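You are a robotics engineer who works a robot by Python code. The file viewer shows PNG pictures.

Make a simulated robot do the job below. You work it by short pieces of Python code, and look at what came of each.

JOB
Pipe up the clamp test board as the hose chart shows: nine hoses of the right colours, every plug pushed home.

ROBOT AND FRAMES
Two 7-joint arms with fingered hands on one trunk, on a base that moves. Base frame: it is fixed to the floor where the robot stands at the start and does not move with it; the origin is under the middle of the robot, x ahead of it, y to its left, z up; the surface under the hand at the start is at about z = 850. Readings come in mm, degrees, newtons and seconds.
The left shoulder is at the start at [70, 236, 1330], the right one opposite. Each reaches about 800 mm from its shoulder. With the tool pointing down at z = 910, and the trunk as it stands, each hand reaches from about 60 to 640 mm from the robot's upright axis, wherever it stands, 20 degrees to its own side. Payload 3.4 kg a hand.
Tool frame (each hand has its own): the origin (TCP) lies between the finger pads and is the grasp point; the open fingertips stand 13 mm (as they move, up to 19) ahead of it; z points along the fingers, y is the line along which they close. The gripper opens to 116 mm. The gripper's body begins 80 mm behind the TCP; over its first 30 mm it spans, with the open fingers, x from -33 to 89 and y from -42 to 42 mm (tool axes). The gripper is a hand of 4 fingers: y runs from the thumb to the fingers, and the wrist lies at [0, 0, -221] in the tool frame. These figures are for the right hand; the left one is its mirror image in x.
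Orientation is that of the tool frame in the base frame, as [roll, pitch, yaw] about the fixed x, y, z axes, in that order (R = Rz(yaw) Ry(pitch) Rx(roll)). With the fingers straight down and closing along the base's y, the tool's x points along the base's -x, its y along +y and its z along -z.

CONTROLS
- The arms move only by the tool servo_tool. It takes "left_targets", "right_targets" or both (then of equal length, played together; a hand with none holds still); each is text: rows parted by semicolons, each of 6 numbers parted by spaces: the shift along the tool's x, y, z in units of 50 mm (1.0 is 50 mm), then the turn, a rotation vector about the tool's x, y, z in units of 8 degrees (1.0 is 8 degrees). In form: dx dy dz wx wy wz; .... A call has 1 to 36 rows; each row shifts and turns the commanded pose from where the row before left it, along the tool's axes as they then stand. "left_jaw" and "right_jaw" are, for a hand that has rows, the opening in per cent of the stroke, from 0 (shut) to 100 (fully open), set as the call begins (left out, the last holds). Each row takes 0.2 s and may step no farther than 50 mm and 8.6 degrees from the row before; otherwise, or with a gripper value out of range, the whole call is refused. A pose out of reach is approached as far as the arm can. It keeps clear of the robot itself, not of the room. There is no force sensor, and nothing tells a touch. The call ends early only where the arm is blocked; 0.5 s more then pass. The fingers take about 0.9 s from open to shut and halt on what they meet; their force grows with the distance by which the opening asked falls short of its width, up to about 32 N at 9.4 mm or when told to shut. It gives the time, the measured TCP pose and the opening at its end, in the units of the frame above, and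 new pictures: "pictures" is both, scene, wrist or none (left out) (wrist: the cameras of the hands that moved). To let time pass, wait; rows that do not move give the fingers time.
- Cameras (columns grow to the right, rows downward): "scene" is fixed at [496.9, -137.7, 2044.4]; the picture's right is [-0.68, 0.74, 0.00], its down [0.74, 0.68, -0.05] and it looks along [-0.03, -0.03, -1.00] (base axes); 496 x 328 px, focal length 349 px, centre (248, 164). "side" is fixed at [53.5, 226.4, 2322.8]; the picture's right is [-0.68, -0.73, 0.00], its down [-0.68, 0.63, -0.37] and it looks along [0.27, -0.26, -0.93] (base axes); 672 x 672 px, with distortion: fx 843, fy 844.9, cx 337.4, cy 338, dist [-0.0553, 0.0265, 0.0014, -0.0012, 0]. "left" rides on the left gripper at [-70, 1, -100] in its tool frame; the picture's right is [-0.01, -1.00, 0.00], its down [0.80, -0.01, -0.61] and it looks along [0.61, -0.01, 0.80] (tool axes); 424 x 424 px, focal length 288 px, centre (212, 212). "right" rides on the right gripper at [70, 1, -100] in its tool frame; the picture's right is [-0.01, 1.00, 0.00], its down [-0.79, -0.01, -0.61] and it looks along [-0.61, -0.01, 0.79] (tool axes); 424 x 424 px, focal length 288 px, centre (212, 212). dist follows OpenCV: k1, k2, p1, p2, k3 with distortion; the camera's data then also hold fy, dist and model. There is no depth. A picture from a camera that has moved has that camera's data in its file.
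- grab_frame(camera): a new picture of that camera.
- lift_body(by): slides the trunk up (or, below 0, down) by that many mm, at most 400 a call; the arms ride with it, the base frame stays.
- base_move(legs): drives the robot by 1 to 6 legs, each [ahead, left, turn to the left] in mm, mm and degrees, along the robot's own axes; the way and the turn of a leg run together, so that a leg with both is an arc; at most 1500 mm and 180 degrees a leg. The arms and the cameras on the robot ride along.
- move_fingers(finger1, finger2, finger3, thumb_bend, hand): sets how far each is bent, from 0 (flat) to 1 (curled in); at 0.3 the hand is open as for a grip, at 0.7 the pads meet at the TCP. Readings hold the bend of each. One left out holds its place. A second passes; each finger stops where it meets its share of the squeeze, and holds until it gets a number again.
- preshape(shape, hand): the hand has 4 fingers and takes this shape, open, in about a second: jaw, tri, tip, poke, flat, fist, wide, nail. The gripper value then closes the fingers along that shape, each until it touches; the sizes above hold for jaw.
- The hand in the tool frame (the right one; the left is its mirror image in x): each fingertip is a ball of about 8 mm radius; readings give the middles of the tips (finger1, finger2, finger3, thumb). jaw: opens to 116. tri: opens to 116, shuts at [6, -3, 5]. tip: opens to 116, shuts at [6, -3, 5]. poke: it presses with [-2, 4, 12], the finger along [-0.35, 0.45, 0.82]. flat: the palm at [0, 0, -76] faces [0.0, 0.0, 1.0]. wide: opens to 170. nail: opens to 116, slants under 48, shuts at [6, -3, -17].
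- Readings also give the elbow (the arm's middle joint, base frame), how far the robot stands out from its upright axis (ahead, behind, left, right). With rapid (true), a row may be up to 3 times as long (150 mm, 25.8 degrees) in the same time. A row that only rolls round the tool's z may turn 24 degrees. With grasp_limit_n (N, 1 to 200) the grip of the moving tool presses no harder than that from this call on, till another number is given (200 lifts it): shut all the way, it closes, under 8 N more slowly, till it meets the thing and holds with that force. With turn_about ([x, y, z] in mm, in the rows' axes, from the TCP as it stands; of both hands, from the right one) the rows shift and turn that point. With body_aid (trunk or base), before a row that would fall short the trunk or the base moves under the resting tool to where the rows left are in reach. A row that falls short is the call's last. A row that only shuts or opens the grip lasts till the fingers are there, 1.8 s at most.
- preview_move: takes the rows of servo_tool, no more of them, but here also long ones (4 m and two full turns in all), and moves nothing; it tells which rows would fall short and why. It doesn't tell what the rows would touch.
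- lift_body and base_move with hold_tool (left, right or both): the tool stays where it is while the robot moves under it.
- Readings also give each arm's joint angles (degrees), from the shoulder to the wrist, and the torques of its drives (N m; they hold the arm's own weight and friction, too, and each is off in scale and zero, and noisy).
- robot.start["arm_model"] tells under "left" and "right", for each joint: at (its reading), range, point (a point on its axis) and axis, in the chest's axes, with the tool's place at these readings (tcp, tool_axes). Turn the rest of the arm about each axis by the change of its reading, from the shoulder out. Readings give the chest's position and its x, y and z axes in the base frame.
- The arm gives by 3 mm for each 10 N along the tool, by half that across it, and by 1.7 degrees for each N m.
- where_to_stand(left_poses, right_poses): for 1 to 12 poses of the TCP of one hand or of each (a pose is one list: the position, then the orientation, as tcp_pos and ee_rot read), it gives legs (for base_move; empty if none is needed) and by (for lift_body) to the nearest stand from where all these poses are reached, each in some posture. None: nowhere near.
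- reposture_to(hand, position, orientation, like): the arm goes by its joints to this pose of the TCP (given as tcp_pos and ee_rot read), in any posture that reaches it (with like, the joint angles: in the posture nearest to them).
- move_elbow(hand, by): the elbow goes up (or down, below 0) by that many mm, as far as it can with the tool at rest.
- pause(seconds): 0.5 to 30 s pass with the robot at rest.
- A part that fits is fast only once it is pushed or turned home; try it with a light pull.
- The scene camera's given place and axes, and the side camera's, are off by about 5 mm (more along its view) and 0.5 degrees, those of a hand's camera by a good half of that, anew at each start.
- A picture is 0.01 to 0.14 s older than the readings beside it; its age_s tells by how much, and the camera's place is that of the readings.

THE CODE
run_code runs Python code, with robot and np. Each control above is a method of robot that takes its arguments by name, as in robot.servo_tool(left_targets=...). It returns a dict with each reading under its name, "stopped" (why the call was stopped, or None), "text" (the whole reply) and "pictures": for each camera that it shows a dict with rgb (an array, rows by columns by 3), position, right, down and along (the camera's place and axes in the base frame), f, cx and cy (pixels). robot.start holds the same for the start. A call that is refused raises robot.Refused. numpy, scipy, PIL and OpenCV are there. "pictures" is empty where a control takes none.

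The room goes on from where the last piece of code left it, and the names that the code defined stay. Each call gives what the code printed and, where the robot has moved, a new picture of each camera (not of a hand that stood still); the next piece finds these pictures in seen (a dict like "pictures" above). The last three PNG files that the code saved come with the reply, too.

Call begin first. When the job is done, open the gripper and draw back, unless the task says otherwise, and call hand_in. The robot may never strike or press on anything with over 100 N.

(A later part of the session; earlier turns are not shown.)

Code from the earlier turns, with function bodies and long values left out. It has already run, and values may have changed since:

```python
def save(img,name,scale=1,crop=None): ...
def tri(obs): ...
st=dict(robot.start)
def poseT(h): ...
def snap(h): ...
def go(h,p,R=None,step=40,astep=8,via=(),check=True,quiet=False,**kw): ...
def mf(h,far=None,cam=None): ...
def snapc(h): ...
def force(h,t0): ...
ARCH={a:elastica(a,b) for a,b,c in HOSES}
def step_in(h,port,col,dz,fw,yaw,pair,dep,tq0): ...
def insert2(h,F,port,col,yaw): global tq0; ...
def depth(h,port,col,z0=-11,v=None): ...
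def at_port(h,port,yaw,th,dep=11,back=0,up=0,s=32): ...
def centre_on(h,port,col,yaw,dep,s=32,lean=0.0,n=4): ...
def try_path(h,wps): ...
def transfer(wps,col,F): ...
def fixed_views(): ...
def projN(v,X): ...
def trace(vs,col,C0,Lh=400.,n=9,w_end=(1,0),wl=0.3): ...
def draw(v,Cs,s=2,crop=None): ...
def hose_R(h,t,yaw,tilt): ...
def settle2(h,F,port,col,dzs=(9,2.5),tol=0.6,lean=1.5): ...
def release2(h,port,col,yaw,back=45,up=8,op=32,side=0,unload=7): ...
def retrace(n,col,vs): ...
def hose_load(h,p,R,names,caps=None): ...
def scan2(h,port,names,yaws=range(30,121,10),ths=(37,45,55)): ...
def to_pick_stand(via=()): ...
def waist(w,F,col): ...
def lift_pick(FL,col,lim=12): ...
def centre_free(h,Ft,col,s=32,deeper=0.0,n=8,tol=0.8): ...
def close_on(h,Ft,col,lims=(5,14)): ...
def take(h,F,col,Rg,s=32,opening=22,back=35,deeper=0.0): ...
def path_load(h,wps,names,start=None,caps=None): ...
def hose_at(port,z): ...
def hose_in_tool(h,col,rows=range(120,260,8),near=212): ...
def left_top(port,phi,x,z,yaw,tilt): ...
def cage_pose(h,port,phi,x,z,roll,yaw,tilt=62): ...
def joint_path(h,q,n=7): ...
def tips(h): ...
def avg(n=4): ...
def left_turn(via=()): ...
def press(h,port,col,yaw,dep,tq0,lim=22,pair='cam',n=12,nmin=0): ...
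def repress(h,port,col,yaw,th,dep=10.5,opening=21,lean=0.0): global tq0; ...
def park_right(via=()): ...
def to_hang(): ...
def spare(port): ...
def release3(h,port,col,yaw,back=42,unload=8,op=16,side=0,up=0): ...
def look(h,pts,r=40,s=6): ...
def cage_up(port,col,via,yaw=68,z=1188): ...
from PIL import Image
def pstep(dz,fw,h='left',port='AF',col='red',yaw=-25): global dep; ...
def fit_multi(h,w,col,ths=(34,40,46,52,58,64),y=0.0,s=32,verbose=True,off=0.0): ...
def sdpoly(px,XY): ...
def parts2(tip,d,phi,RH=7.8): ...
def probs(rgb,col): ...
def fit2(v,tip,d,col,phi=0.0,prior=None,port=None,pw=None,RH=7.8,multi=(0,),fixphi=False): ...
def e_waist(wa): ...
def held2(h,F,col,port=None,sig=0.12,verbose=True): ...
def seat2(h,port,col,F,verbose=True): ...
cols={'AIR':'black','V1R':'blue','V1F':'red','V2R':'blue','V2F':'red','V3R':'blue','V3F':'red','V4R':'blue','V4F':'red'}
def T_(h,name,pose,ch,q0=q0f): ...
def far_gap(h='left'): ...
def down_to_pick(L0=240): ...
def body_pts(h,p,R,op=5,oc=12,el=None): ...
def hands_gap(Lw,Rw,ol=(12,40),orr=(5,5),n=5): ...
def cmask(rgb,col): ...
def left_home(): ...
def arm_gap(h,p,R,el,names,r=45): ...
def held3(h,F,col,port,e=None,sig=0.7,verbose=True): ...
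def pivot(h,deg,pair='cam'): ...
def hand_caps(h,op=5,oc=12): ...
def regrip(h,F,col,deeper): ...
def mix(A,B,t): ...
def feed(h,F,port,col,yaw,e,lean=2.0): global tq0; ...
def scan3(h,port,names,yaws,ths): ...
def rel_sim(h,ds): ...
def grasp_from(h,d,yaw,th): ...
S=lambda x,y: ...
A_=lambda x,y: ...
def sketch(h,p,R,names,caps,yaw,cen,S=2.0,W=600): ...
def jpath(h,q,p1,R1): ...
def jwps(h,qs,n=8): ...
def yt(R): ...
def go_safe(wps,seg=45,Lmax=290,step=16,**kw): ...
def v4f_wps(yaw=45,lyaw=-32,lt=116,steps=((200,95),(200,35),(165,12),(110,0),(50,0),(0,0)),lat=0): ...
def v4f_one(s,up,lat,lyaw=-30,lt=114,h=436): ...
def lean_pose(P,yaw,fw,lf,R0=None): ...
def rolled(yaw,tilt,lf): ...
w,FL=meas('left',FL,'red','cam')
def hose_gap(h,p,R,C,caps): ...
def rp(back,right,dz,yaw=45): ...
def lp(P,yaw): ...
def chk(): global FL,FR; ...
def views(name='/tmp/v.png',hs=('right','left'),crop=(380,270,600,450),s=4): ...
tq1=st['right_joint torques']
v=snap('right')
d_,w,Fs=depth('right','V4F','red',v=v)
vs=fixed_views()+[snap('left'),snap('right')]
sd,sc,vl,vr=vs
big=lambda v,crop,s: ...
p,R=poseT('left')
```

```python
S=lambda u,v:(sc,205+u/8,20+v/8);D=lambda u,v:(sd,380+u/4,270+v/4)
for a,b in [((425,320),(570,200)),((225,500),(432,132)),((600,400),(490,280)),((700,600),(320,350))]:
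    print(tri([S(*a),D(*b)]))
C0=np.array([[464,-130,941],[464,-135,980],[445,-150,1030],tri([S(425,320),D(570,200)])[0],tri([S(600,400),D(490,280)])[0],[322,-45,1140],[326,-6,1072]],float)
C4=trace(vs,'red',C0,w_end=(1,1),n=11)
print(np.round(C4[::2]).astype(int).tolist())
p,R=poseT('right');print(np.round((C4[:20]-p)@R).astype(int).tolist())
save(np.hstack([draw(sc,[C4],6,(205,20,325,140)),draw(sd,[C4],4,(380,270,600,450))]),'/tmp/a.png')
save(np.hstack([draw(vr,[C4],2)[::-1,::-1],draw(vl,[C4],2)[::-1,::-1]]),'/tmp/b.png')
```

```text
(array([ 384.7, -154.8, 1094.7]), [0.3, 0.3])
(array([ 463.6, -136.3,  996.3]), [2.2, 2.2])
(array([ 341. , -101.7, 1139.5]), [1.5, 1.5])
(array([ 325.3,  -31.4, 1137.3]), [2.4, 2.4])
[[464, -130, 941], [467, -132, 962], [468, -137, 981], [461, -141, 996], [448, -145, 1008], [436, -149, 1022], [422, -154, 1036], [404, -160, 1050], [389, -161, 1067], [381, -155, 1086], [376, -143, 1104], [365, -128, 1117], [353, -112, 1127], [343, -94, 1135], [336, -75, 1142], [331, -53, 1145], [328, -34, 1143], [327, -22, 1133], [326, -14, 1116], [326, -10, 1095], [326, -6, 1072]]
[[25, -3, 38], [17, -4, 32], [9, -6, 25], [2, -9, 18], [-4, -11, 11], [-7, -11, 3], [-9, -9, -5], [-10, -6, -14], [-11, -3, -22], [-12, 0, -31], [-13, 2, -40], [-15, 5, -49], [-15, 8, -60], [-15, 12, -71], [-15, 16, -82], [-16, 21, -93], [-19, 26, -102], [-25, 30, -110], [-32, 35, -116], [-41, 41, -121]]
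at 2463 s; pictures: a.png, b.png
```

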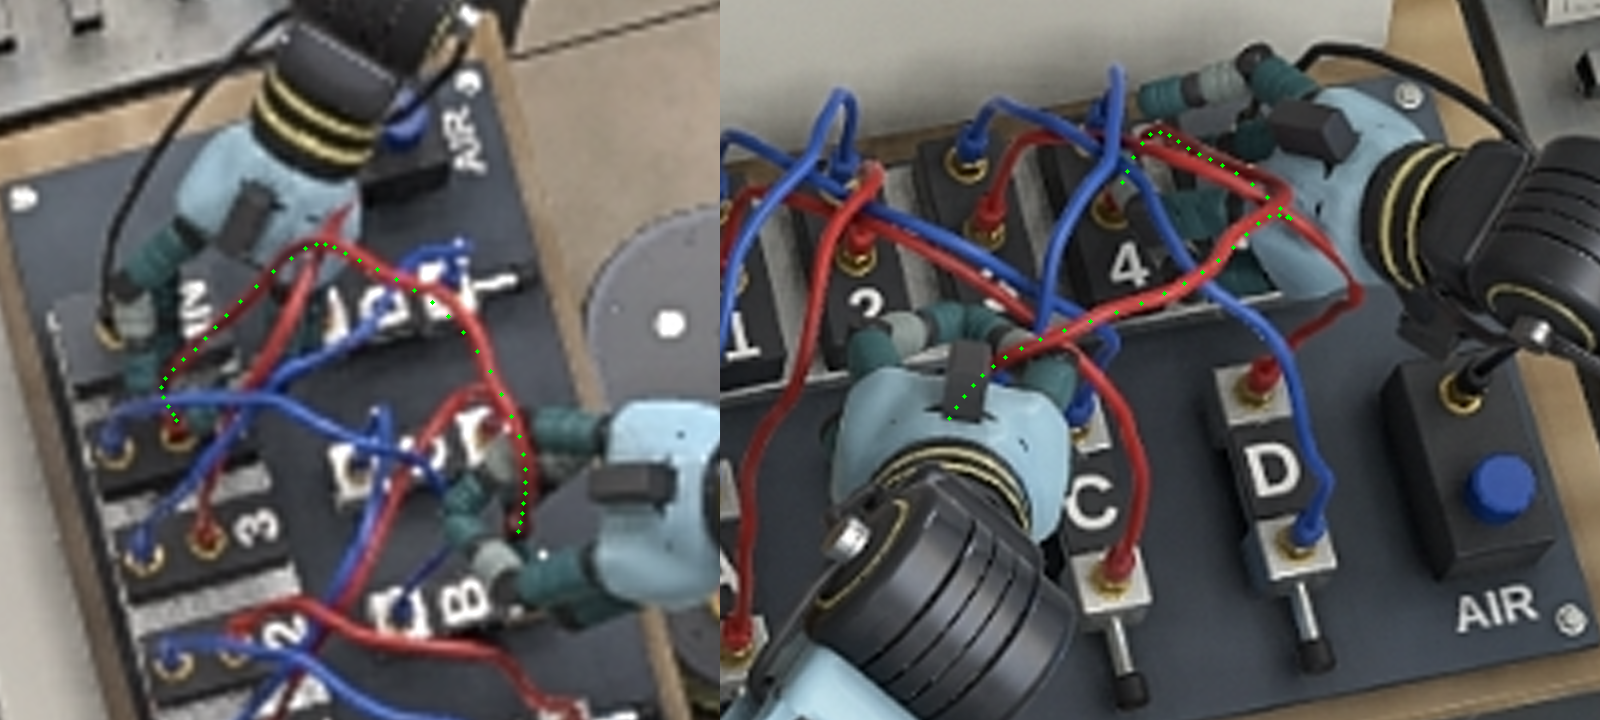

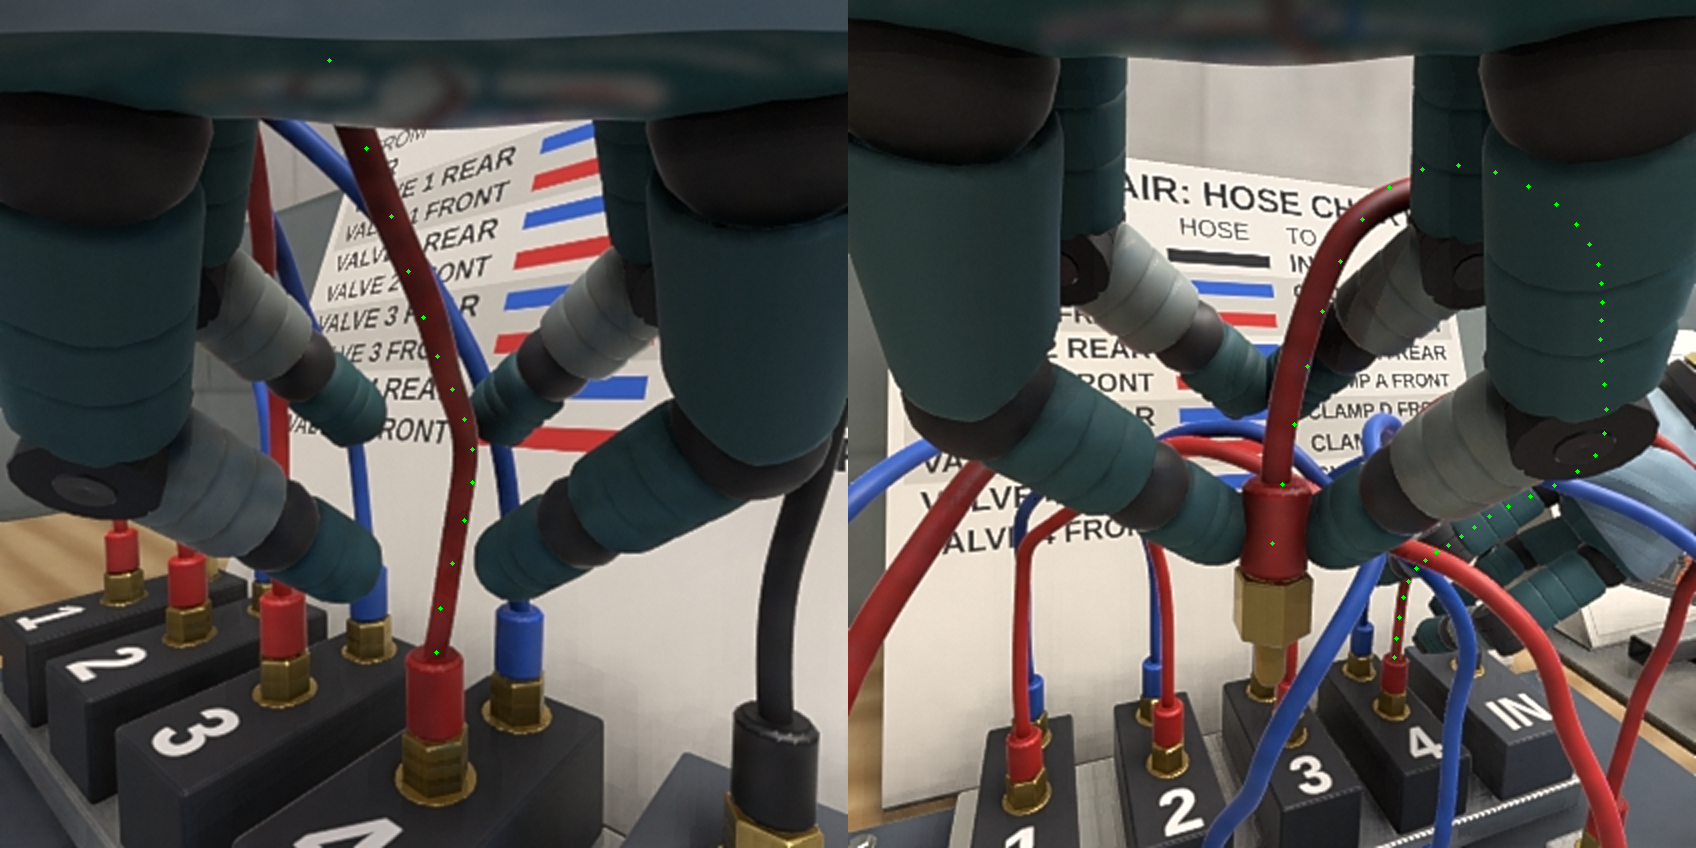

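```python
caps=hand_caps('right',op=24,oc=18)
print([ (np.round(a).tolist(),np.round(b).tolist(),r) for a,b,r in caps])
for a in [(20,-1,26,42),(35,6,26,42),(50,8,26,42),(50,8,40,42),(50,15,40,42),(50,15,55,42),(50,15,40,50),(50,15,40,55),(50,20,70,50),(50,25,90,45),(50,25,120,45),(50,25,160,45)]:
    p,R=rp(*a);o=[]
    for n in ['V3F','AIR','V3R','V4R']:
        w,md,ch=hose_load('right',p,R,[n],caps);o.append('%s %.1fN cap%d z%d gap%.0f'%(n,w[0],w[2],w[3],md))
    print(a,o)
ARCH['V4F']=C4;cols['V4F']='red'
p,R=rp(50,12,36,45)
save(sketch('right',p,R,['V3F','AIR','V3R','V4R','V4F'],caps,42,np.array([400,-180,1030.]),S=1.8),'/tmp/a.png')
```

```text
[([19.0, 18.0, 4.0], [19.0, 26.0, -9.0], 8.3), ([19.0, 26.0, -9.0], [19.0, 41.0, -36.0], 9.5), ([19.0, 41.0, -36.0], [19.0, 33.0, -80.0], 11), ([19.0, -18.0, 4.0], [19.0, -26.0, -9.0], 8.3), ([19.0, -26.0, -9.0], [19.0, -41.0, -36.0], 9.5), ([19.0, -41.0, -36.0], [19.0, -33.0, -80.0], 11), ([-19.0, 24.0, 4.0], [-19.0, 31.0, -9.0], 8.3), ([-19.0, 31.0, -9.0], [-19.0, 45.0, -36.0], 9.5), ([-19.0, 45.0, -36.0], [-19.0, 33.0, -80.0], 11), ([-19.0, -24.0, 4.0], [-19.0, -31.0, -9.0], 8.3), ([-19.0, -31.0, -9.0], [-19.0, -45.0, -36.0], 9.5), ([-19.0, -45.0, -36.0], [-19.0, -33.0, -80.0], 11), ([-10.0, -19.0, -95.0], [-10.0, -19.0, -110.0], 24), ([-10.0, 19.0, -95.0], [-10.0, 19.0, -110.0], 24), ([10.0, -19.0, -95.0], [10.0, -19.0, -110.0], 24), ([10.0, 19.0, -95.0], [10.0, 19.0, -110.0], 24), ([72.0, -6.0, -108.0], [72.0, 6.0, -108.0], 16), ([30.0, 0.0, -125.0], [70.0, 0.0, -112.0], 10), ([0.0, 0.0, -130.0], [0.0, 0.0, -225.0], 38), ([-48.0, 0.0, -98.0], [-42.0, 0.0, -135.0], 13)]
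(20, -1, 26, 42) ['V3F 0.3N cap18 z1064 gap-26', 'AIR 0.0N cap18 z1095 gap2', 'V3R 0.0N cap0 z0 gap15', 'V4R 0.0N cap0 z0 gap10']
(35, 6, 26, 42) ['V3F 0.4N cap15 z1049 gap-27', 'AIR 0.1N cap18 z1092 gap-7', 'V3R 0.0N cap0 z0 gap23', 'V4R 0.0N cap0 z0 gap26']
(50, 8, 26, 42) ['V3F 0.3N cap15 z1039 gap-24', 'AIR 0.1N cap18 z1086 gap-10', 'V3R 0.0N cap0 z0 gap25', 'V4R 0.0N cap0 z0 gap41']
(50, 8, 40, 42) ['V3F 0.3N cap13 z1067 gap-22', 'AIR 0.1N cap18 z1092 gap-9', 'V3R 0.0N cap0 z0 gap19', 'V4R 0.0N cap0 z0 gap41']
(50, 15, 40, 42) ['V3F 0.2N cap15 z1049 gap-15', 'AIR 0.2N cap18 z1092 gap-16', 'V3R 0.0N cap0 z0 gap26', 'V4R 0.0N cap0 z0 gap39']
(50, 15, 55, 42) ['V3F 0.2N cap8 z1081 gap-14', 'AIR 0.2N cap18 z1096 gap-14', 'V3R 0.0N cap0 z0 gap18', 'V4R 0.0N cap0 z0 gap35']
(50, 15, 40, 50) ['V3F 0.1N cap2 z1035 gap-4', 'AIR 0.4N cap18 z1095 gap-36', 'V3R 0.0N cap0 z0 gap34', 'V4R 0.0N cap0 z0 gap39']
(50, 15, 40, 55) ['V3F 0.0N cap0 z0 gap5', 'AIR 0.4N cap18 z1097 gap-34', 'V3R 0.0N cap0 z0 gap38', 'V4R 0.0N cap0 z0 gap39']
(50, 20, 70, 50) ['V3F 0.0N cap8 z1086 gap-2', 'AIR 0.3N cap18 z1099 gap-25', 'V3R 0.0N cap0 z0 gap28', 'V4R 0.0N cap0 z0 gap32']
(50, 25, 90, 45) ['V3F 0.1N cap8 z1090 gap-8', 'AIR 0.2N cap14 z1098 gap-19', 'V3R 0.0N cap0 z0 gap32', 'V4R 0.0N cap0 z0 gap31']
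(50, 25, 120, 45) ['V3F 0.1N cap2 z1084 gap-6', 'AIR 0.1N cap16 z1086 gap-8', 'V3R 0.0N cap0 z0 gap41', 'V4R 0.0N cap0 z0 gap35']
(50, 25, 160, 45) ['V3F 0.0N cap0 z0 gap18', 'AIR 0.0N cap0 z0 gap26', 'V3R 0.0N cap0 z0 gap61', 'V4R 0.0N cap0 z0 gap57']
at 2463 s; pictures: a.png
```

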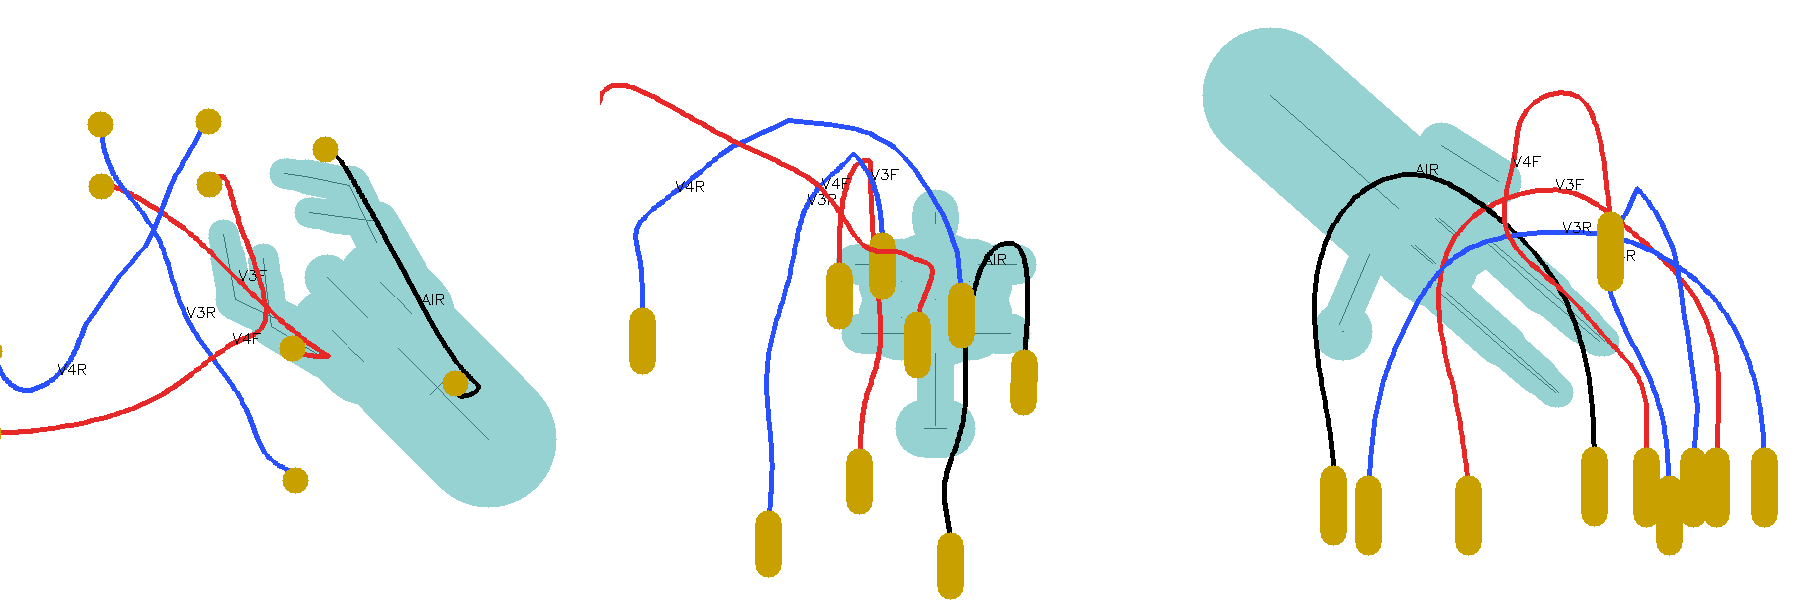

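```python
mf('right',far=0.57)
tq1=st['right_joint torques']
for a in [(35,5,27,43),(52,9,30,45)]:
    go('right',*rp(*a),step=6);print(a,force('right',tq1))
def views2(hs=('right','left'),crop=(380,270,600,450),crop2=(205,20,325,140)):
    sd,sc=fixed_views()
    a=big(sd,crop,4);b=big(sc,crop2,6);H=max(a.shape[0],b.shape[0]);pad=lambda x:np.pad(x,((0,H-x.shape[0]),(0,0),(0,0)))
    save(np.hstack([pad(a),pad(b)]),'/tmp/side.png')
    if hs: save(np.hstack([np.array(Image.fromarray(snap(h)['rgb'][::-1,::-1].copy()).resize((848,848),Image.LANCZOS)) for h in hs]),'/tmp/v.png')
views2()
```

```text
fingers [0.64, 0.56, 0.56, 0.64] [[19.5, 16.0, 4.5], [-18.7, 28.3, 4.8], [-19.5, -28.2, 4.6], [18.1, -16.8, 4.9]]
(35, 5, 27, 43) [ 4.2  3.1 -2.8]
(52, 9, 30, 45) [ 2.7  4.4 -5.7]
at 2466 s; pictures: scene, right, side, side.png, v.png
```

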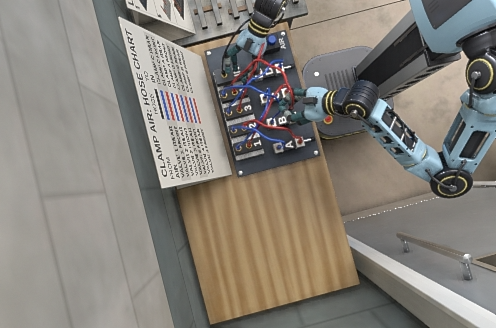

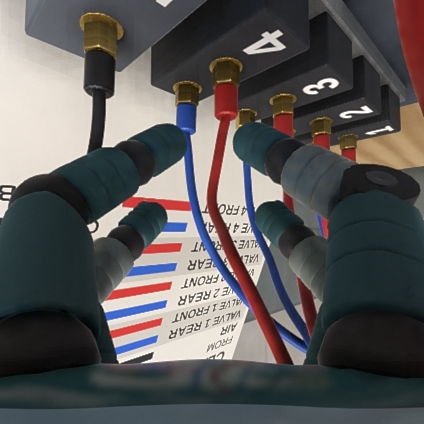

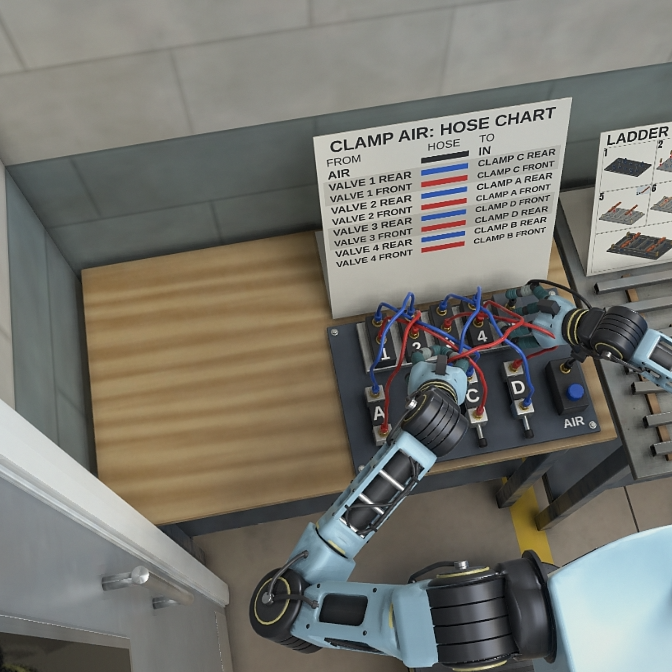

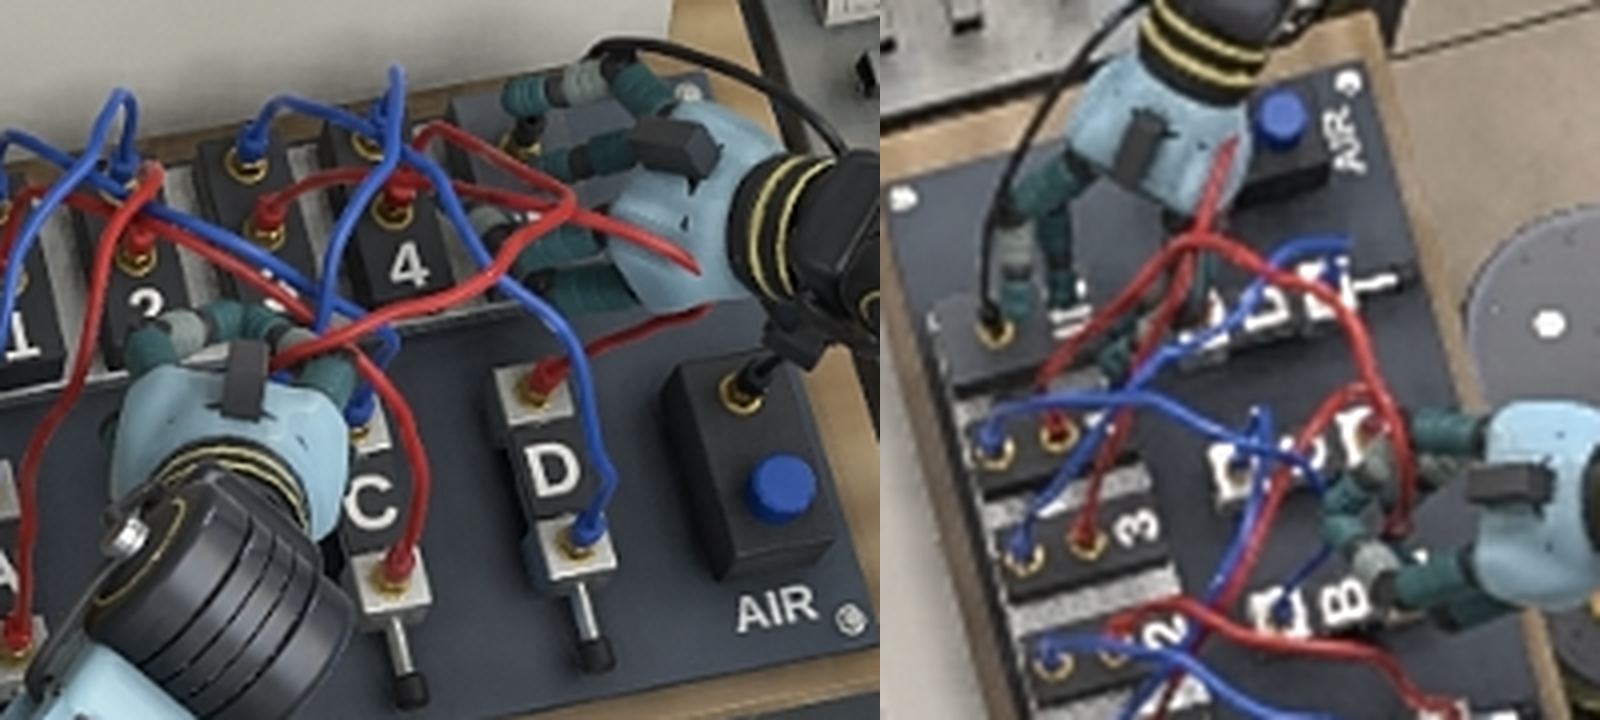

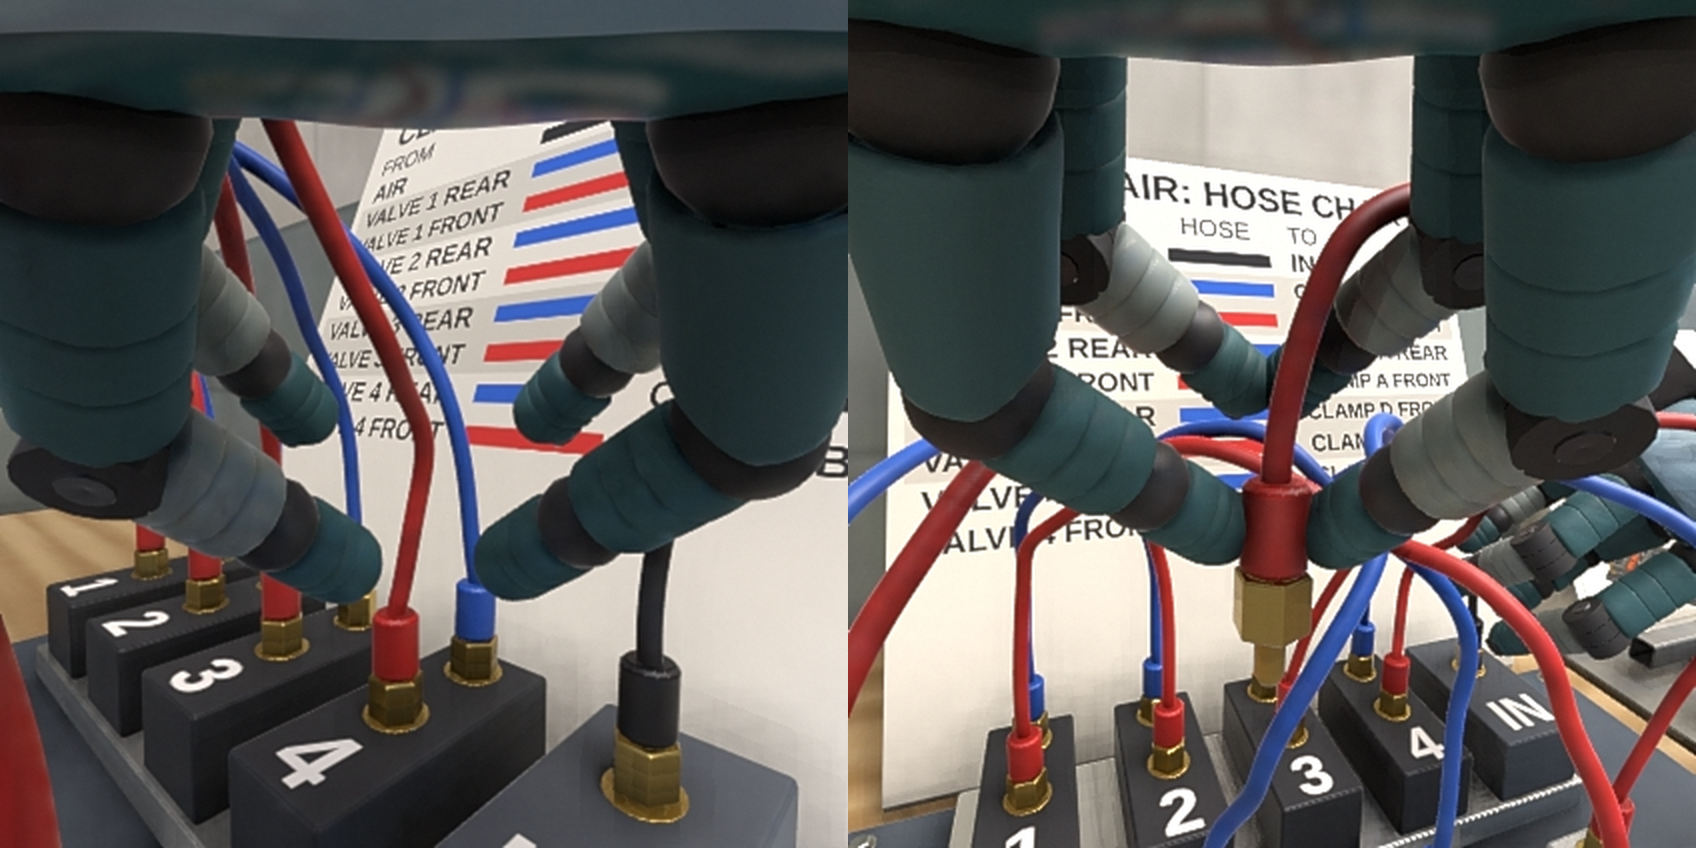

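```python
sd,sc=fixed_views()
S=lambda u,v:(sc,205+(u-880)/6,20+v/6);D=lambda u,v:(sd,380+u/4,270+v/4)
p,R=poseT('right')
for a,b in [((1232,145),(695,270)),((1195,240),(570,205))]:
    X,e=tri([S(*a),D(*b)]);print(X,e,(X-p)@R)
v=snap('right');vl=snap('left')
for n in ['V3F','V4F','IN','V4R']:
    print(n,depth('right',n,cols[n] if n!='IN' else 'black',v=v)[0])
save(np.hstack([big(sd,(490,285,590,385),9),big(sc,(230,10,305,85),12)]),'/tmp/a.png')
save(big(dict(rgb=vl['rgb'][::-1,::-1].copy()),(290,170,424,424),5),'/tmp/b.png')
```

```text
[ 355.7 -203.7 1070.1] [0.9, 0.9] [  -5.3   31.9 -120.5]
[ 385.6 -157.1 1087.3] [0.3, 0.3] [-54.   43.6 -91.4]
  (no ring)
V3F 12.657888512643808
  (no ring)
V4F 12.688356988011492
IN 10.569061999055407
  (no ring)
V4R 12.285487477753463
at 2466 s; pictures: a.png, b.png
```

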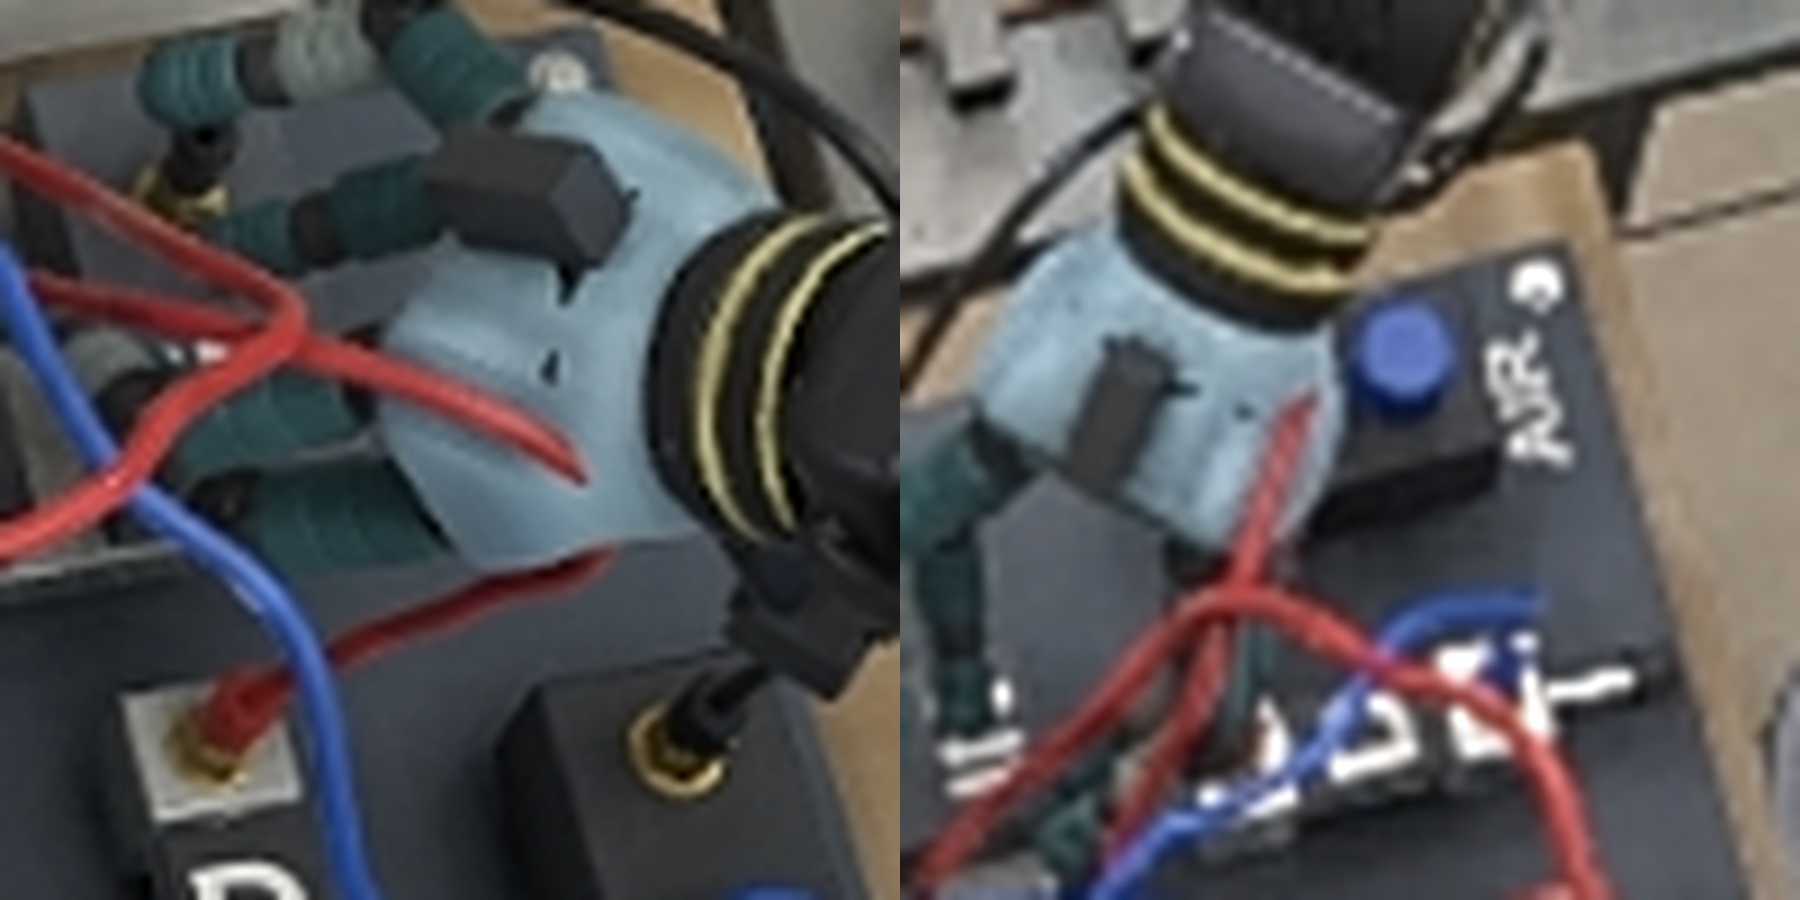

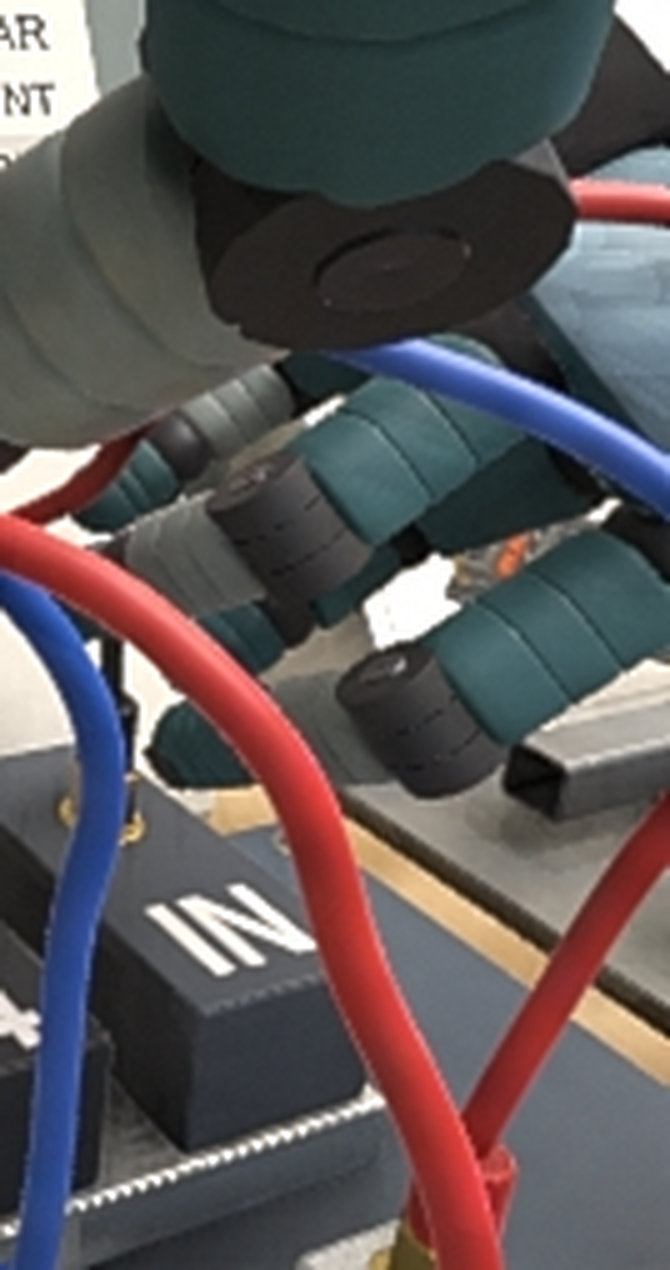

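```python
C4b=np.array([[464,-130,941],[466,-133,970],[464,-137,996],[425,-147,1042],[386,-157,1088],[365,-128,1117],[343,-94,1135],[331,-53,1145],[327,-22,1133],[326,-6,1085]],float);ARCH['V4F']=C4b
p,R=poseT('right');print(np.round((C4b[:6]-p)@R).astype(int).tolist())
caps=hand_caps('right',op=9,oc=10)
for a in [(52,9,30,45),(38,14,30,48),(32,22,32,52),(32,28,36,56),(32,35,40,56),(32,35,60,56),(32,35,80,52),(32,35,100,48),(32,35,130,45),(32,35,160,45)]:
    p,R=rp(*a);o=[]
    for n in ['V3F','AIR','V4F','V4R']:
        w,md,ch=hose_load('right',p,R,[n],caps);o.append('%s %.1fN cap%d z%d gap%.0f'%(n,w[0],w[2],w[3],md))
    A=(np.array(ARCH['V3F'])-p)@R;k=np.argmin(A[:,2]);m=np.abs(A[:,0])<30
    print(a,o,'V3F y min',np.round(A[m][np.argmin(A[m][:,1])]).tolist() if m.any() else None,round(ch))
p,R=rp(32,28,36,56)
save(sketch('right',p,R,['V3F','AIR','V3R','V4R','V4F'],caps,56,np.array([400,-180,1030.]),S=1.8),'/tmp/a.png')
```

```text
[[7, 9, 61], [-15, 5, 42], [-31, 3, 21], [-43, 23, -35], [-55, 43, -92], [-81, 78, -107]]
(52, 9, 30, 45) ['V3F 0.2N cap15 z1042 gap-17', 'AIR 0.2N cap18 z1088 gap-19', 'V4F 0.0N cap0 z0 gap3', 'V4R 0.0N cap0 z0 gap39'] V3F y min [12.0, 27.0, -85.0] 121
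(38, 14, 30, 48) ['V3F 0.1N cap15 z1046 gap-7', 'AIR 0.4N cap18 z1094 gap-30', 'V4F 0.2N cap6 z1011 gap-6', 'V4R 0.0N cap0 z0 gap25'] V3F y min [21.0, 38.0, -94.0] 107
(32, 22, 32, 52) ['V3F 0.0N cap0 z0 gap9', 'AIR 0.4N cap18 z1099 gap-37', 'V4F 0.2N cap7 z1011 gap-8', 'V4R 0.0N cap0 z0 gap18'] V3F y min [25.0, 54.0, -96.0] 97
(32, 28, 36, 56) ['V3F 0.0N cap0 z0 gap22', 'AIR 0.6N cap4 z991 gap-28', 'V4F 0.1N cap7 z1026 gap-2', 'V4R 0.0N cap0 z0 gap16'] V3F y min [-29.0, 60.0, 71.0] 92
(32, 35, 40, 56) ['V3F 0.0N cap0 z0 gap29', 'AIR 0.6N cap4 z991 gap-27', 'V4F 0.0N cap0 z0 gap4', 'V4R 0.0N cap0 z0 gap18'] V3F y min [-26.0, 67.0, 74.0] 88
(32, 35, 60, 56) ['V3F 0.0N cap0 z0 gap24', 'AIR 0.3N cap18 z1094 gap-24', 'V4F 0.0N cap0 z0 gap11', 'V4R 0.0N cap0 z0 gap20'] V3F y min [-25.0, 66.0, 74.0] 96
(32, 35, 80, 52) ['V3F 0.0N cap0 z0 gap15', 'AIR 0.2N cap18 z1098 gap-12', 'V4F 0.0N cap0 z0 gap15', 'V4R 0.0N cap0 z0 gap26'] V3F y min [-29.0, 64.0, -44.0] 105
(32, 35, 100, 48) ['V3F 0.0N cap0 z0 gap12', 'AIR 0.1N cap17 z1099 gap-5', 'V4F 0.0N cap0 z0 gap13', 'V4R 0.0N cap0 z0 gap33'] V3F y min [-17.0, 60.0, -8.0] 114
(32, 35, 130, 45) ['V3F 0.0N cap0 z0 gap10', 'AIR 0.1N cap16 z1096 gap-9', 'V4F 0.0N cap0 z0 gap22', 'V4R 0.0N cap0 z0 gap48'] V3F y min [23.0, 59.0, -29.0] 127
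(32, 35, 160, 45) ['V3F 0.0N cap0 z0 gap30', 'AIR 0.0N cap0 z0 gap20', 'V4F 0.0N cap0 z0 gap39', 'V4R 0.0N cap0 z0 gap60'] V3F y min [29.0, 59.0, 22.0] 138
at 2466 s; pictures: a.png
```

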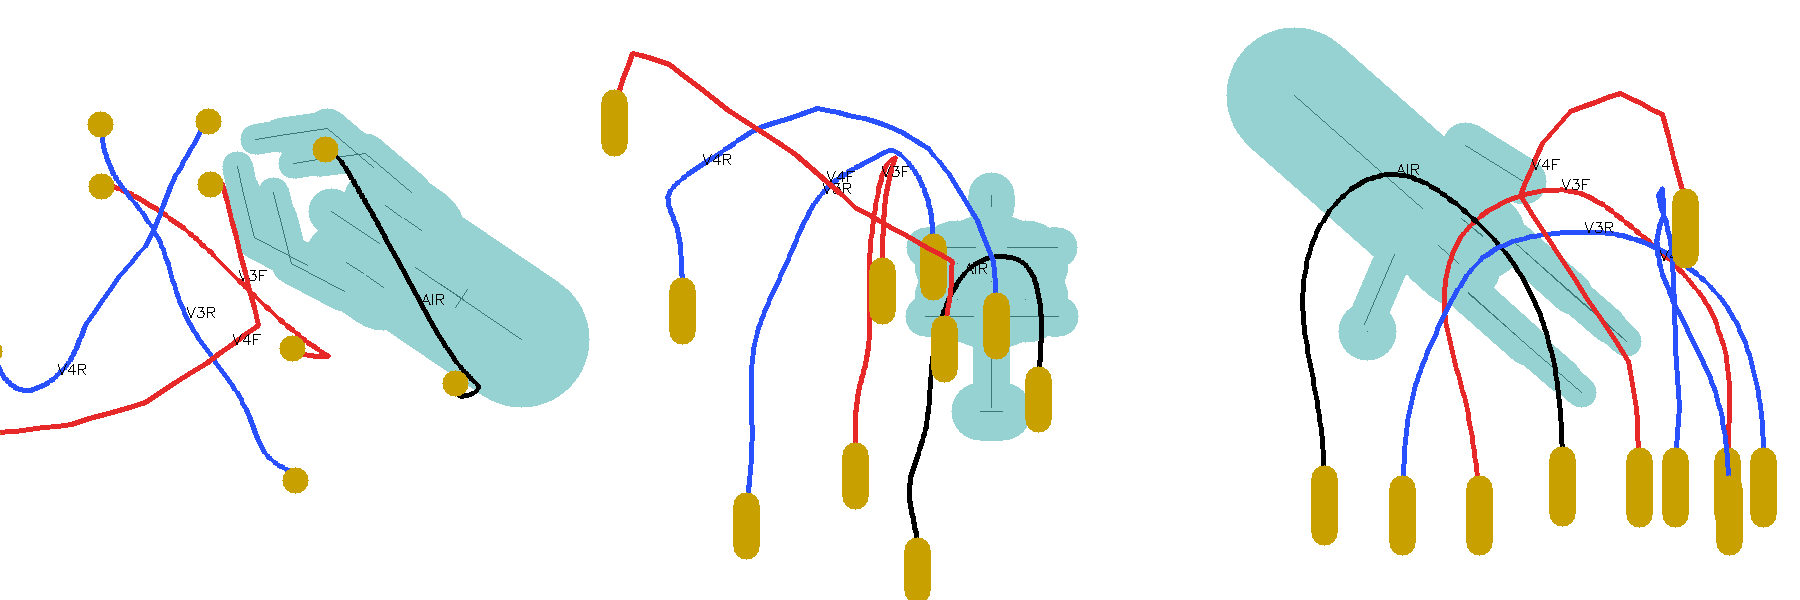

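```python
mf('right',far=0.68,cam=0.675)
tq1=st['right_joint torques']
for a in [(40,12,30,47),(32,20,32,51)]:
    go('right',*rp(*a),step=5,astep=2);print(a,force('right',tq1))
views2(crop=(400,260,620,440))
```

```text
fingers [0.67, 0.68, 0.67, 0.67] [[19.6, 12.6, 4.3], [-18.2, 11.2, 5.5], [-19.0, -12.3, 5.3], [17.9, -13.1, 4.9]]
(40, 12, 30, 47) [-1.1 -0.4  0.5]
(32, 20, 32, 51) [-4.4 -0.7 -1.2]
at 2469 s; pictures: scene, right, side, side.png, v.png
```

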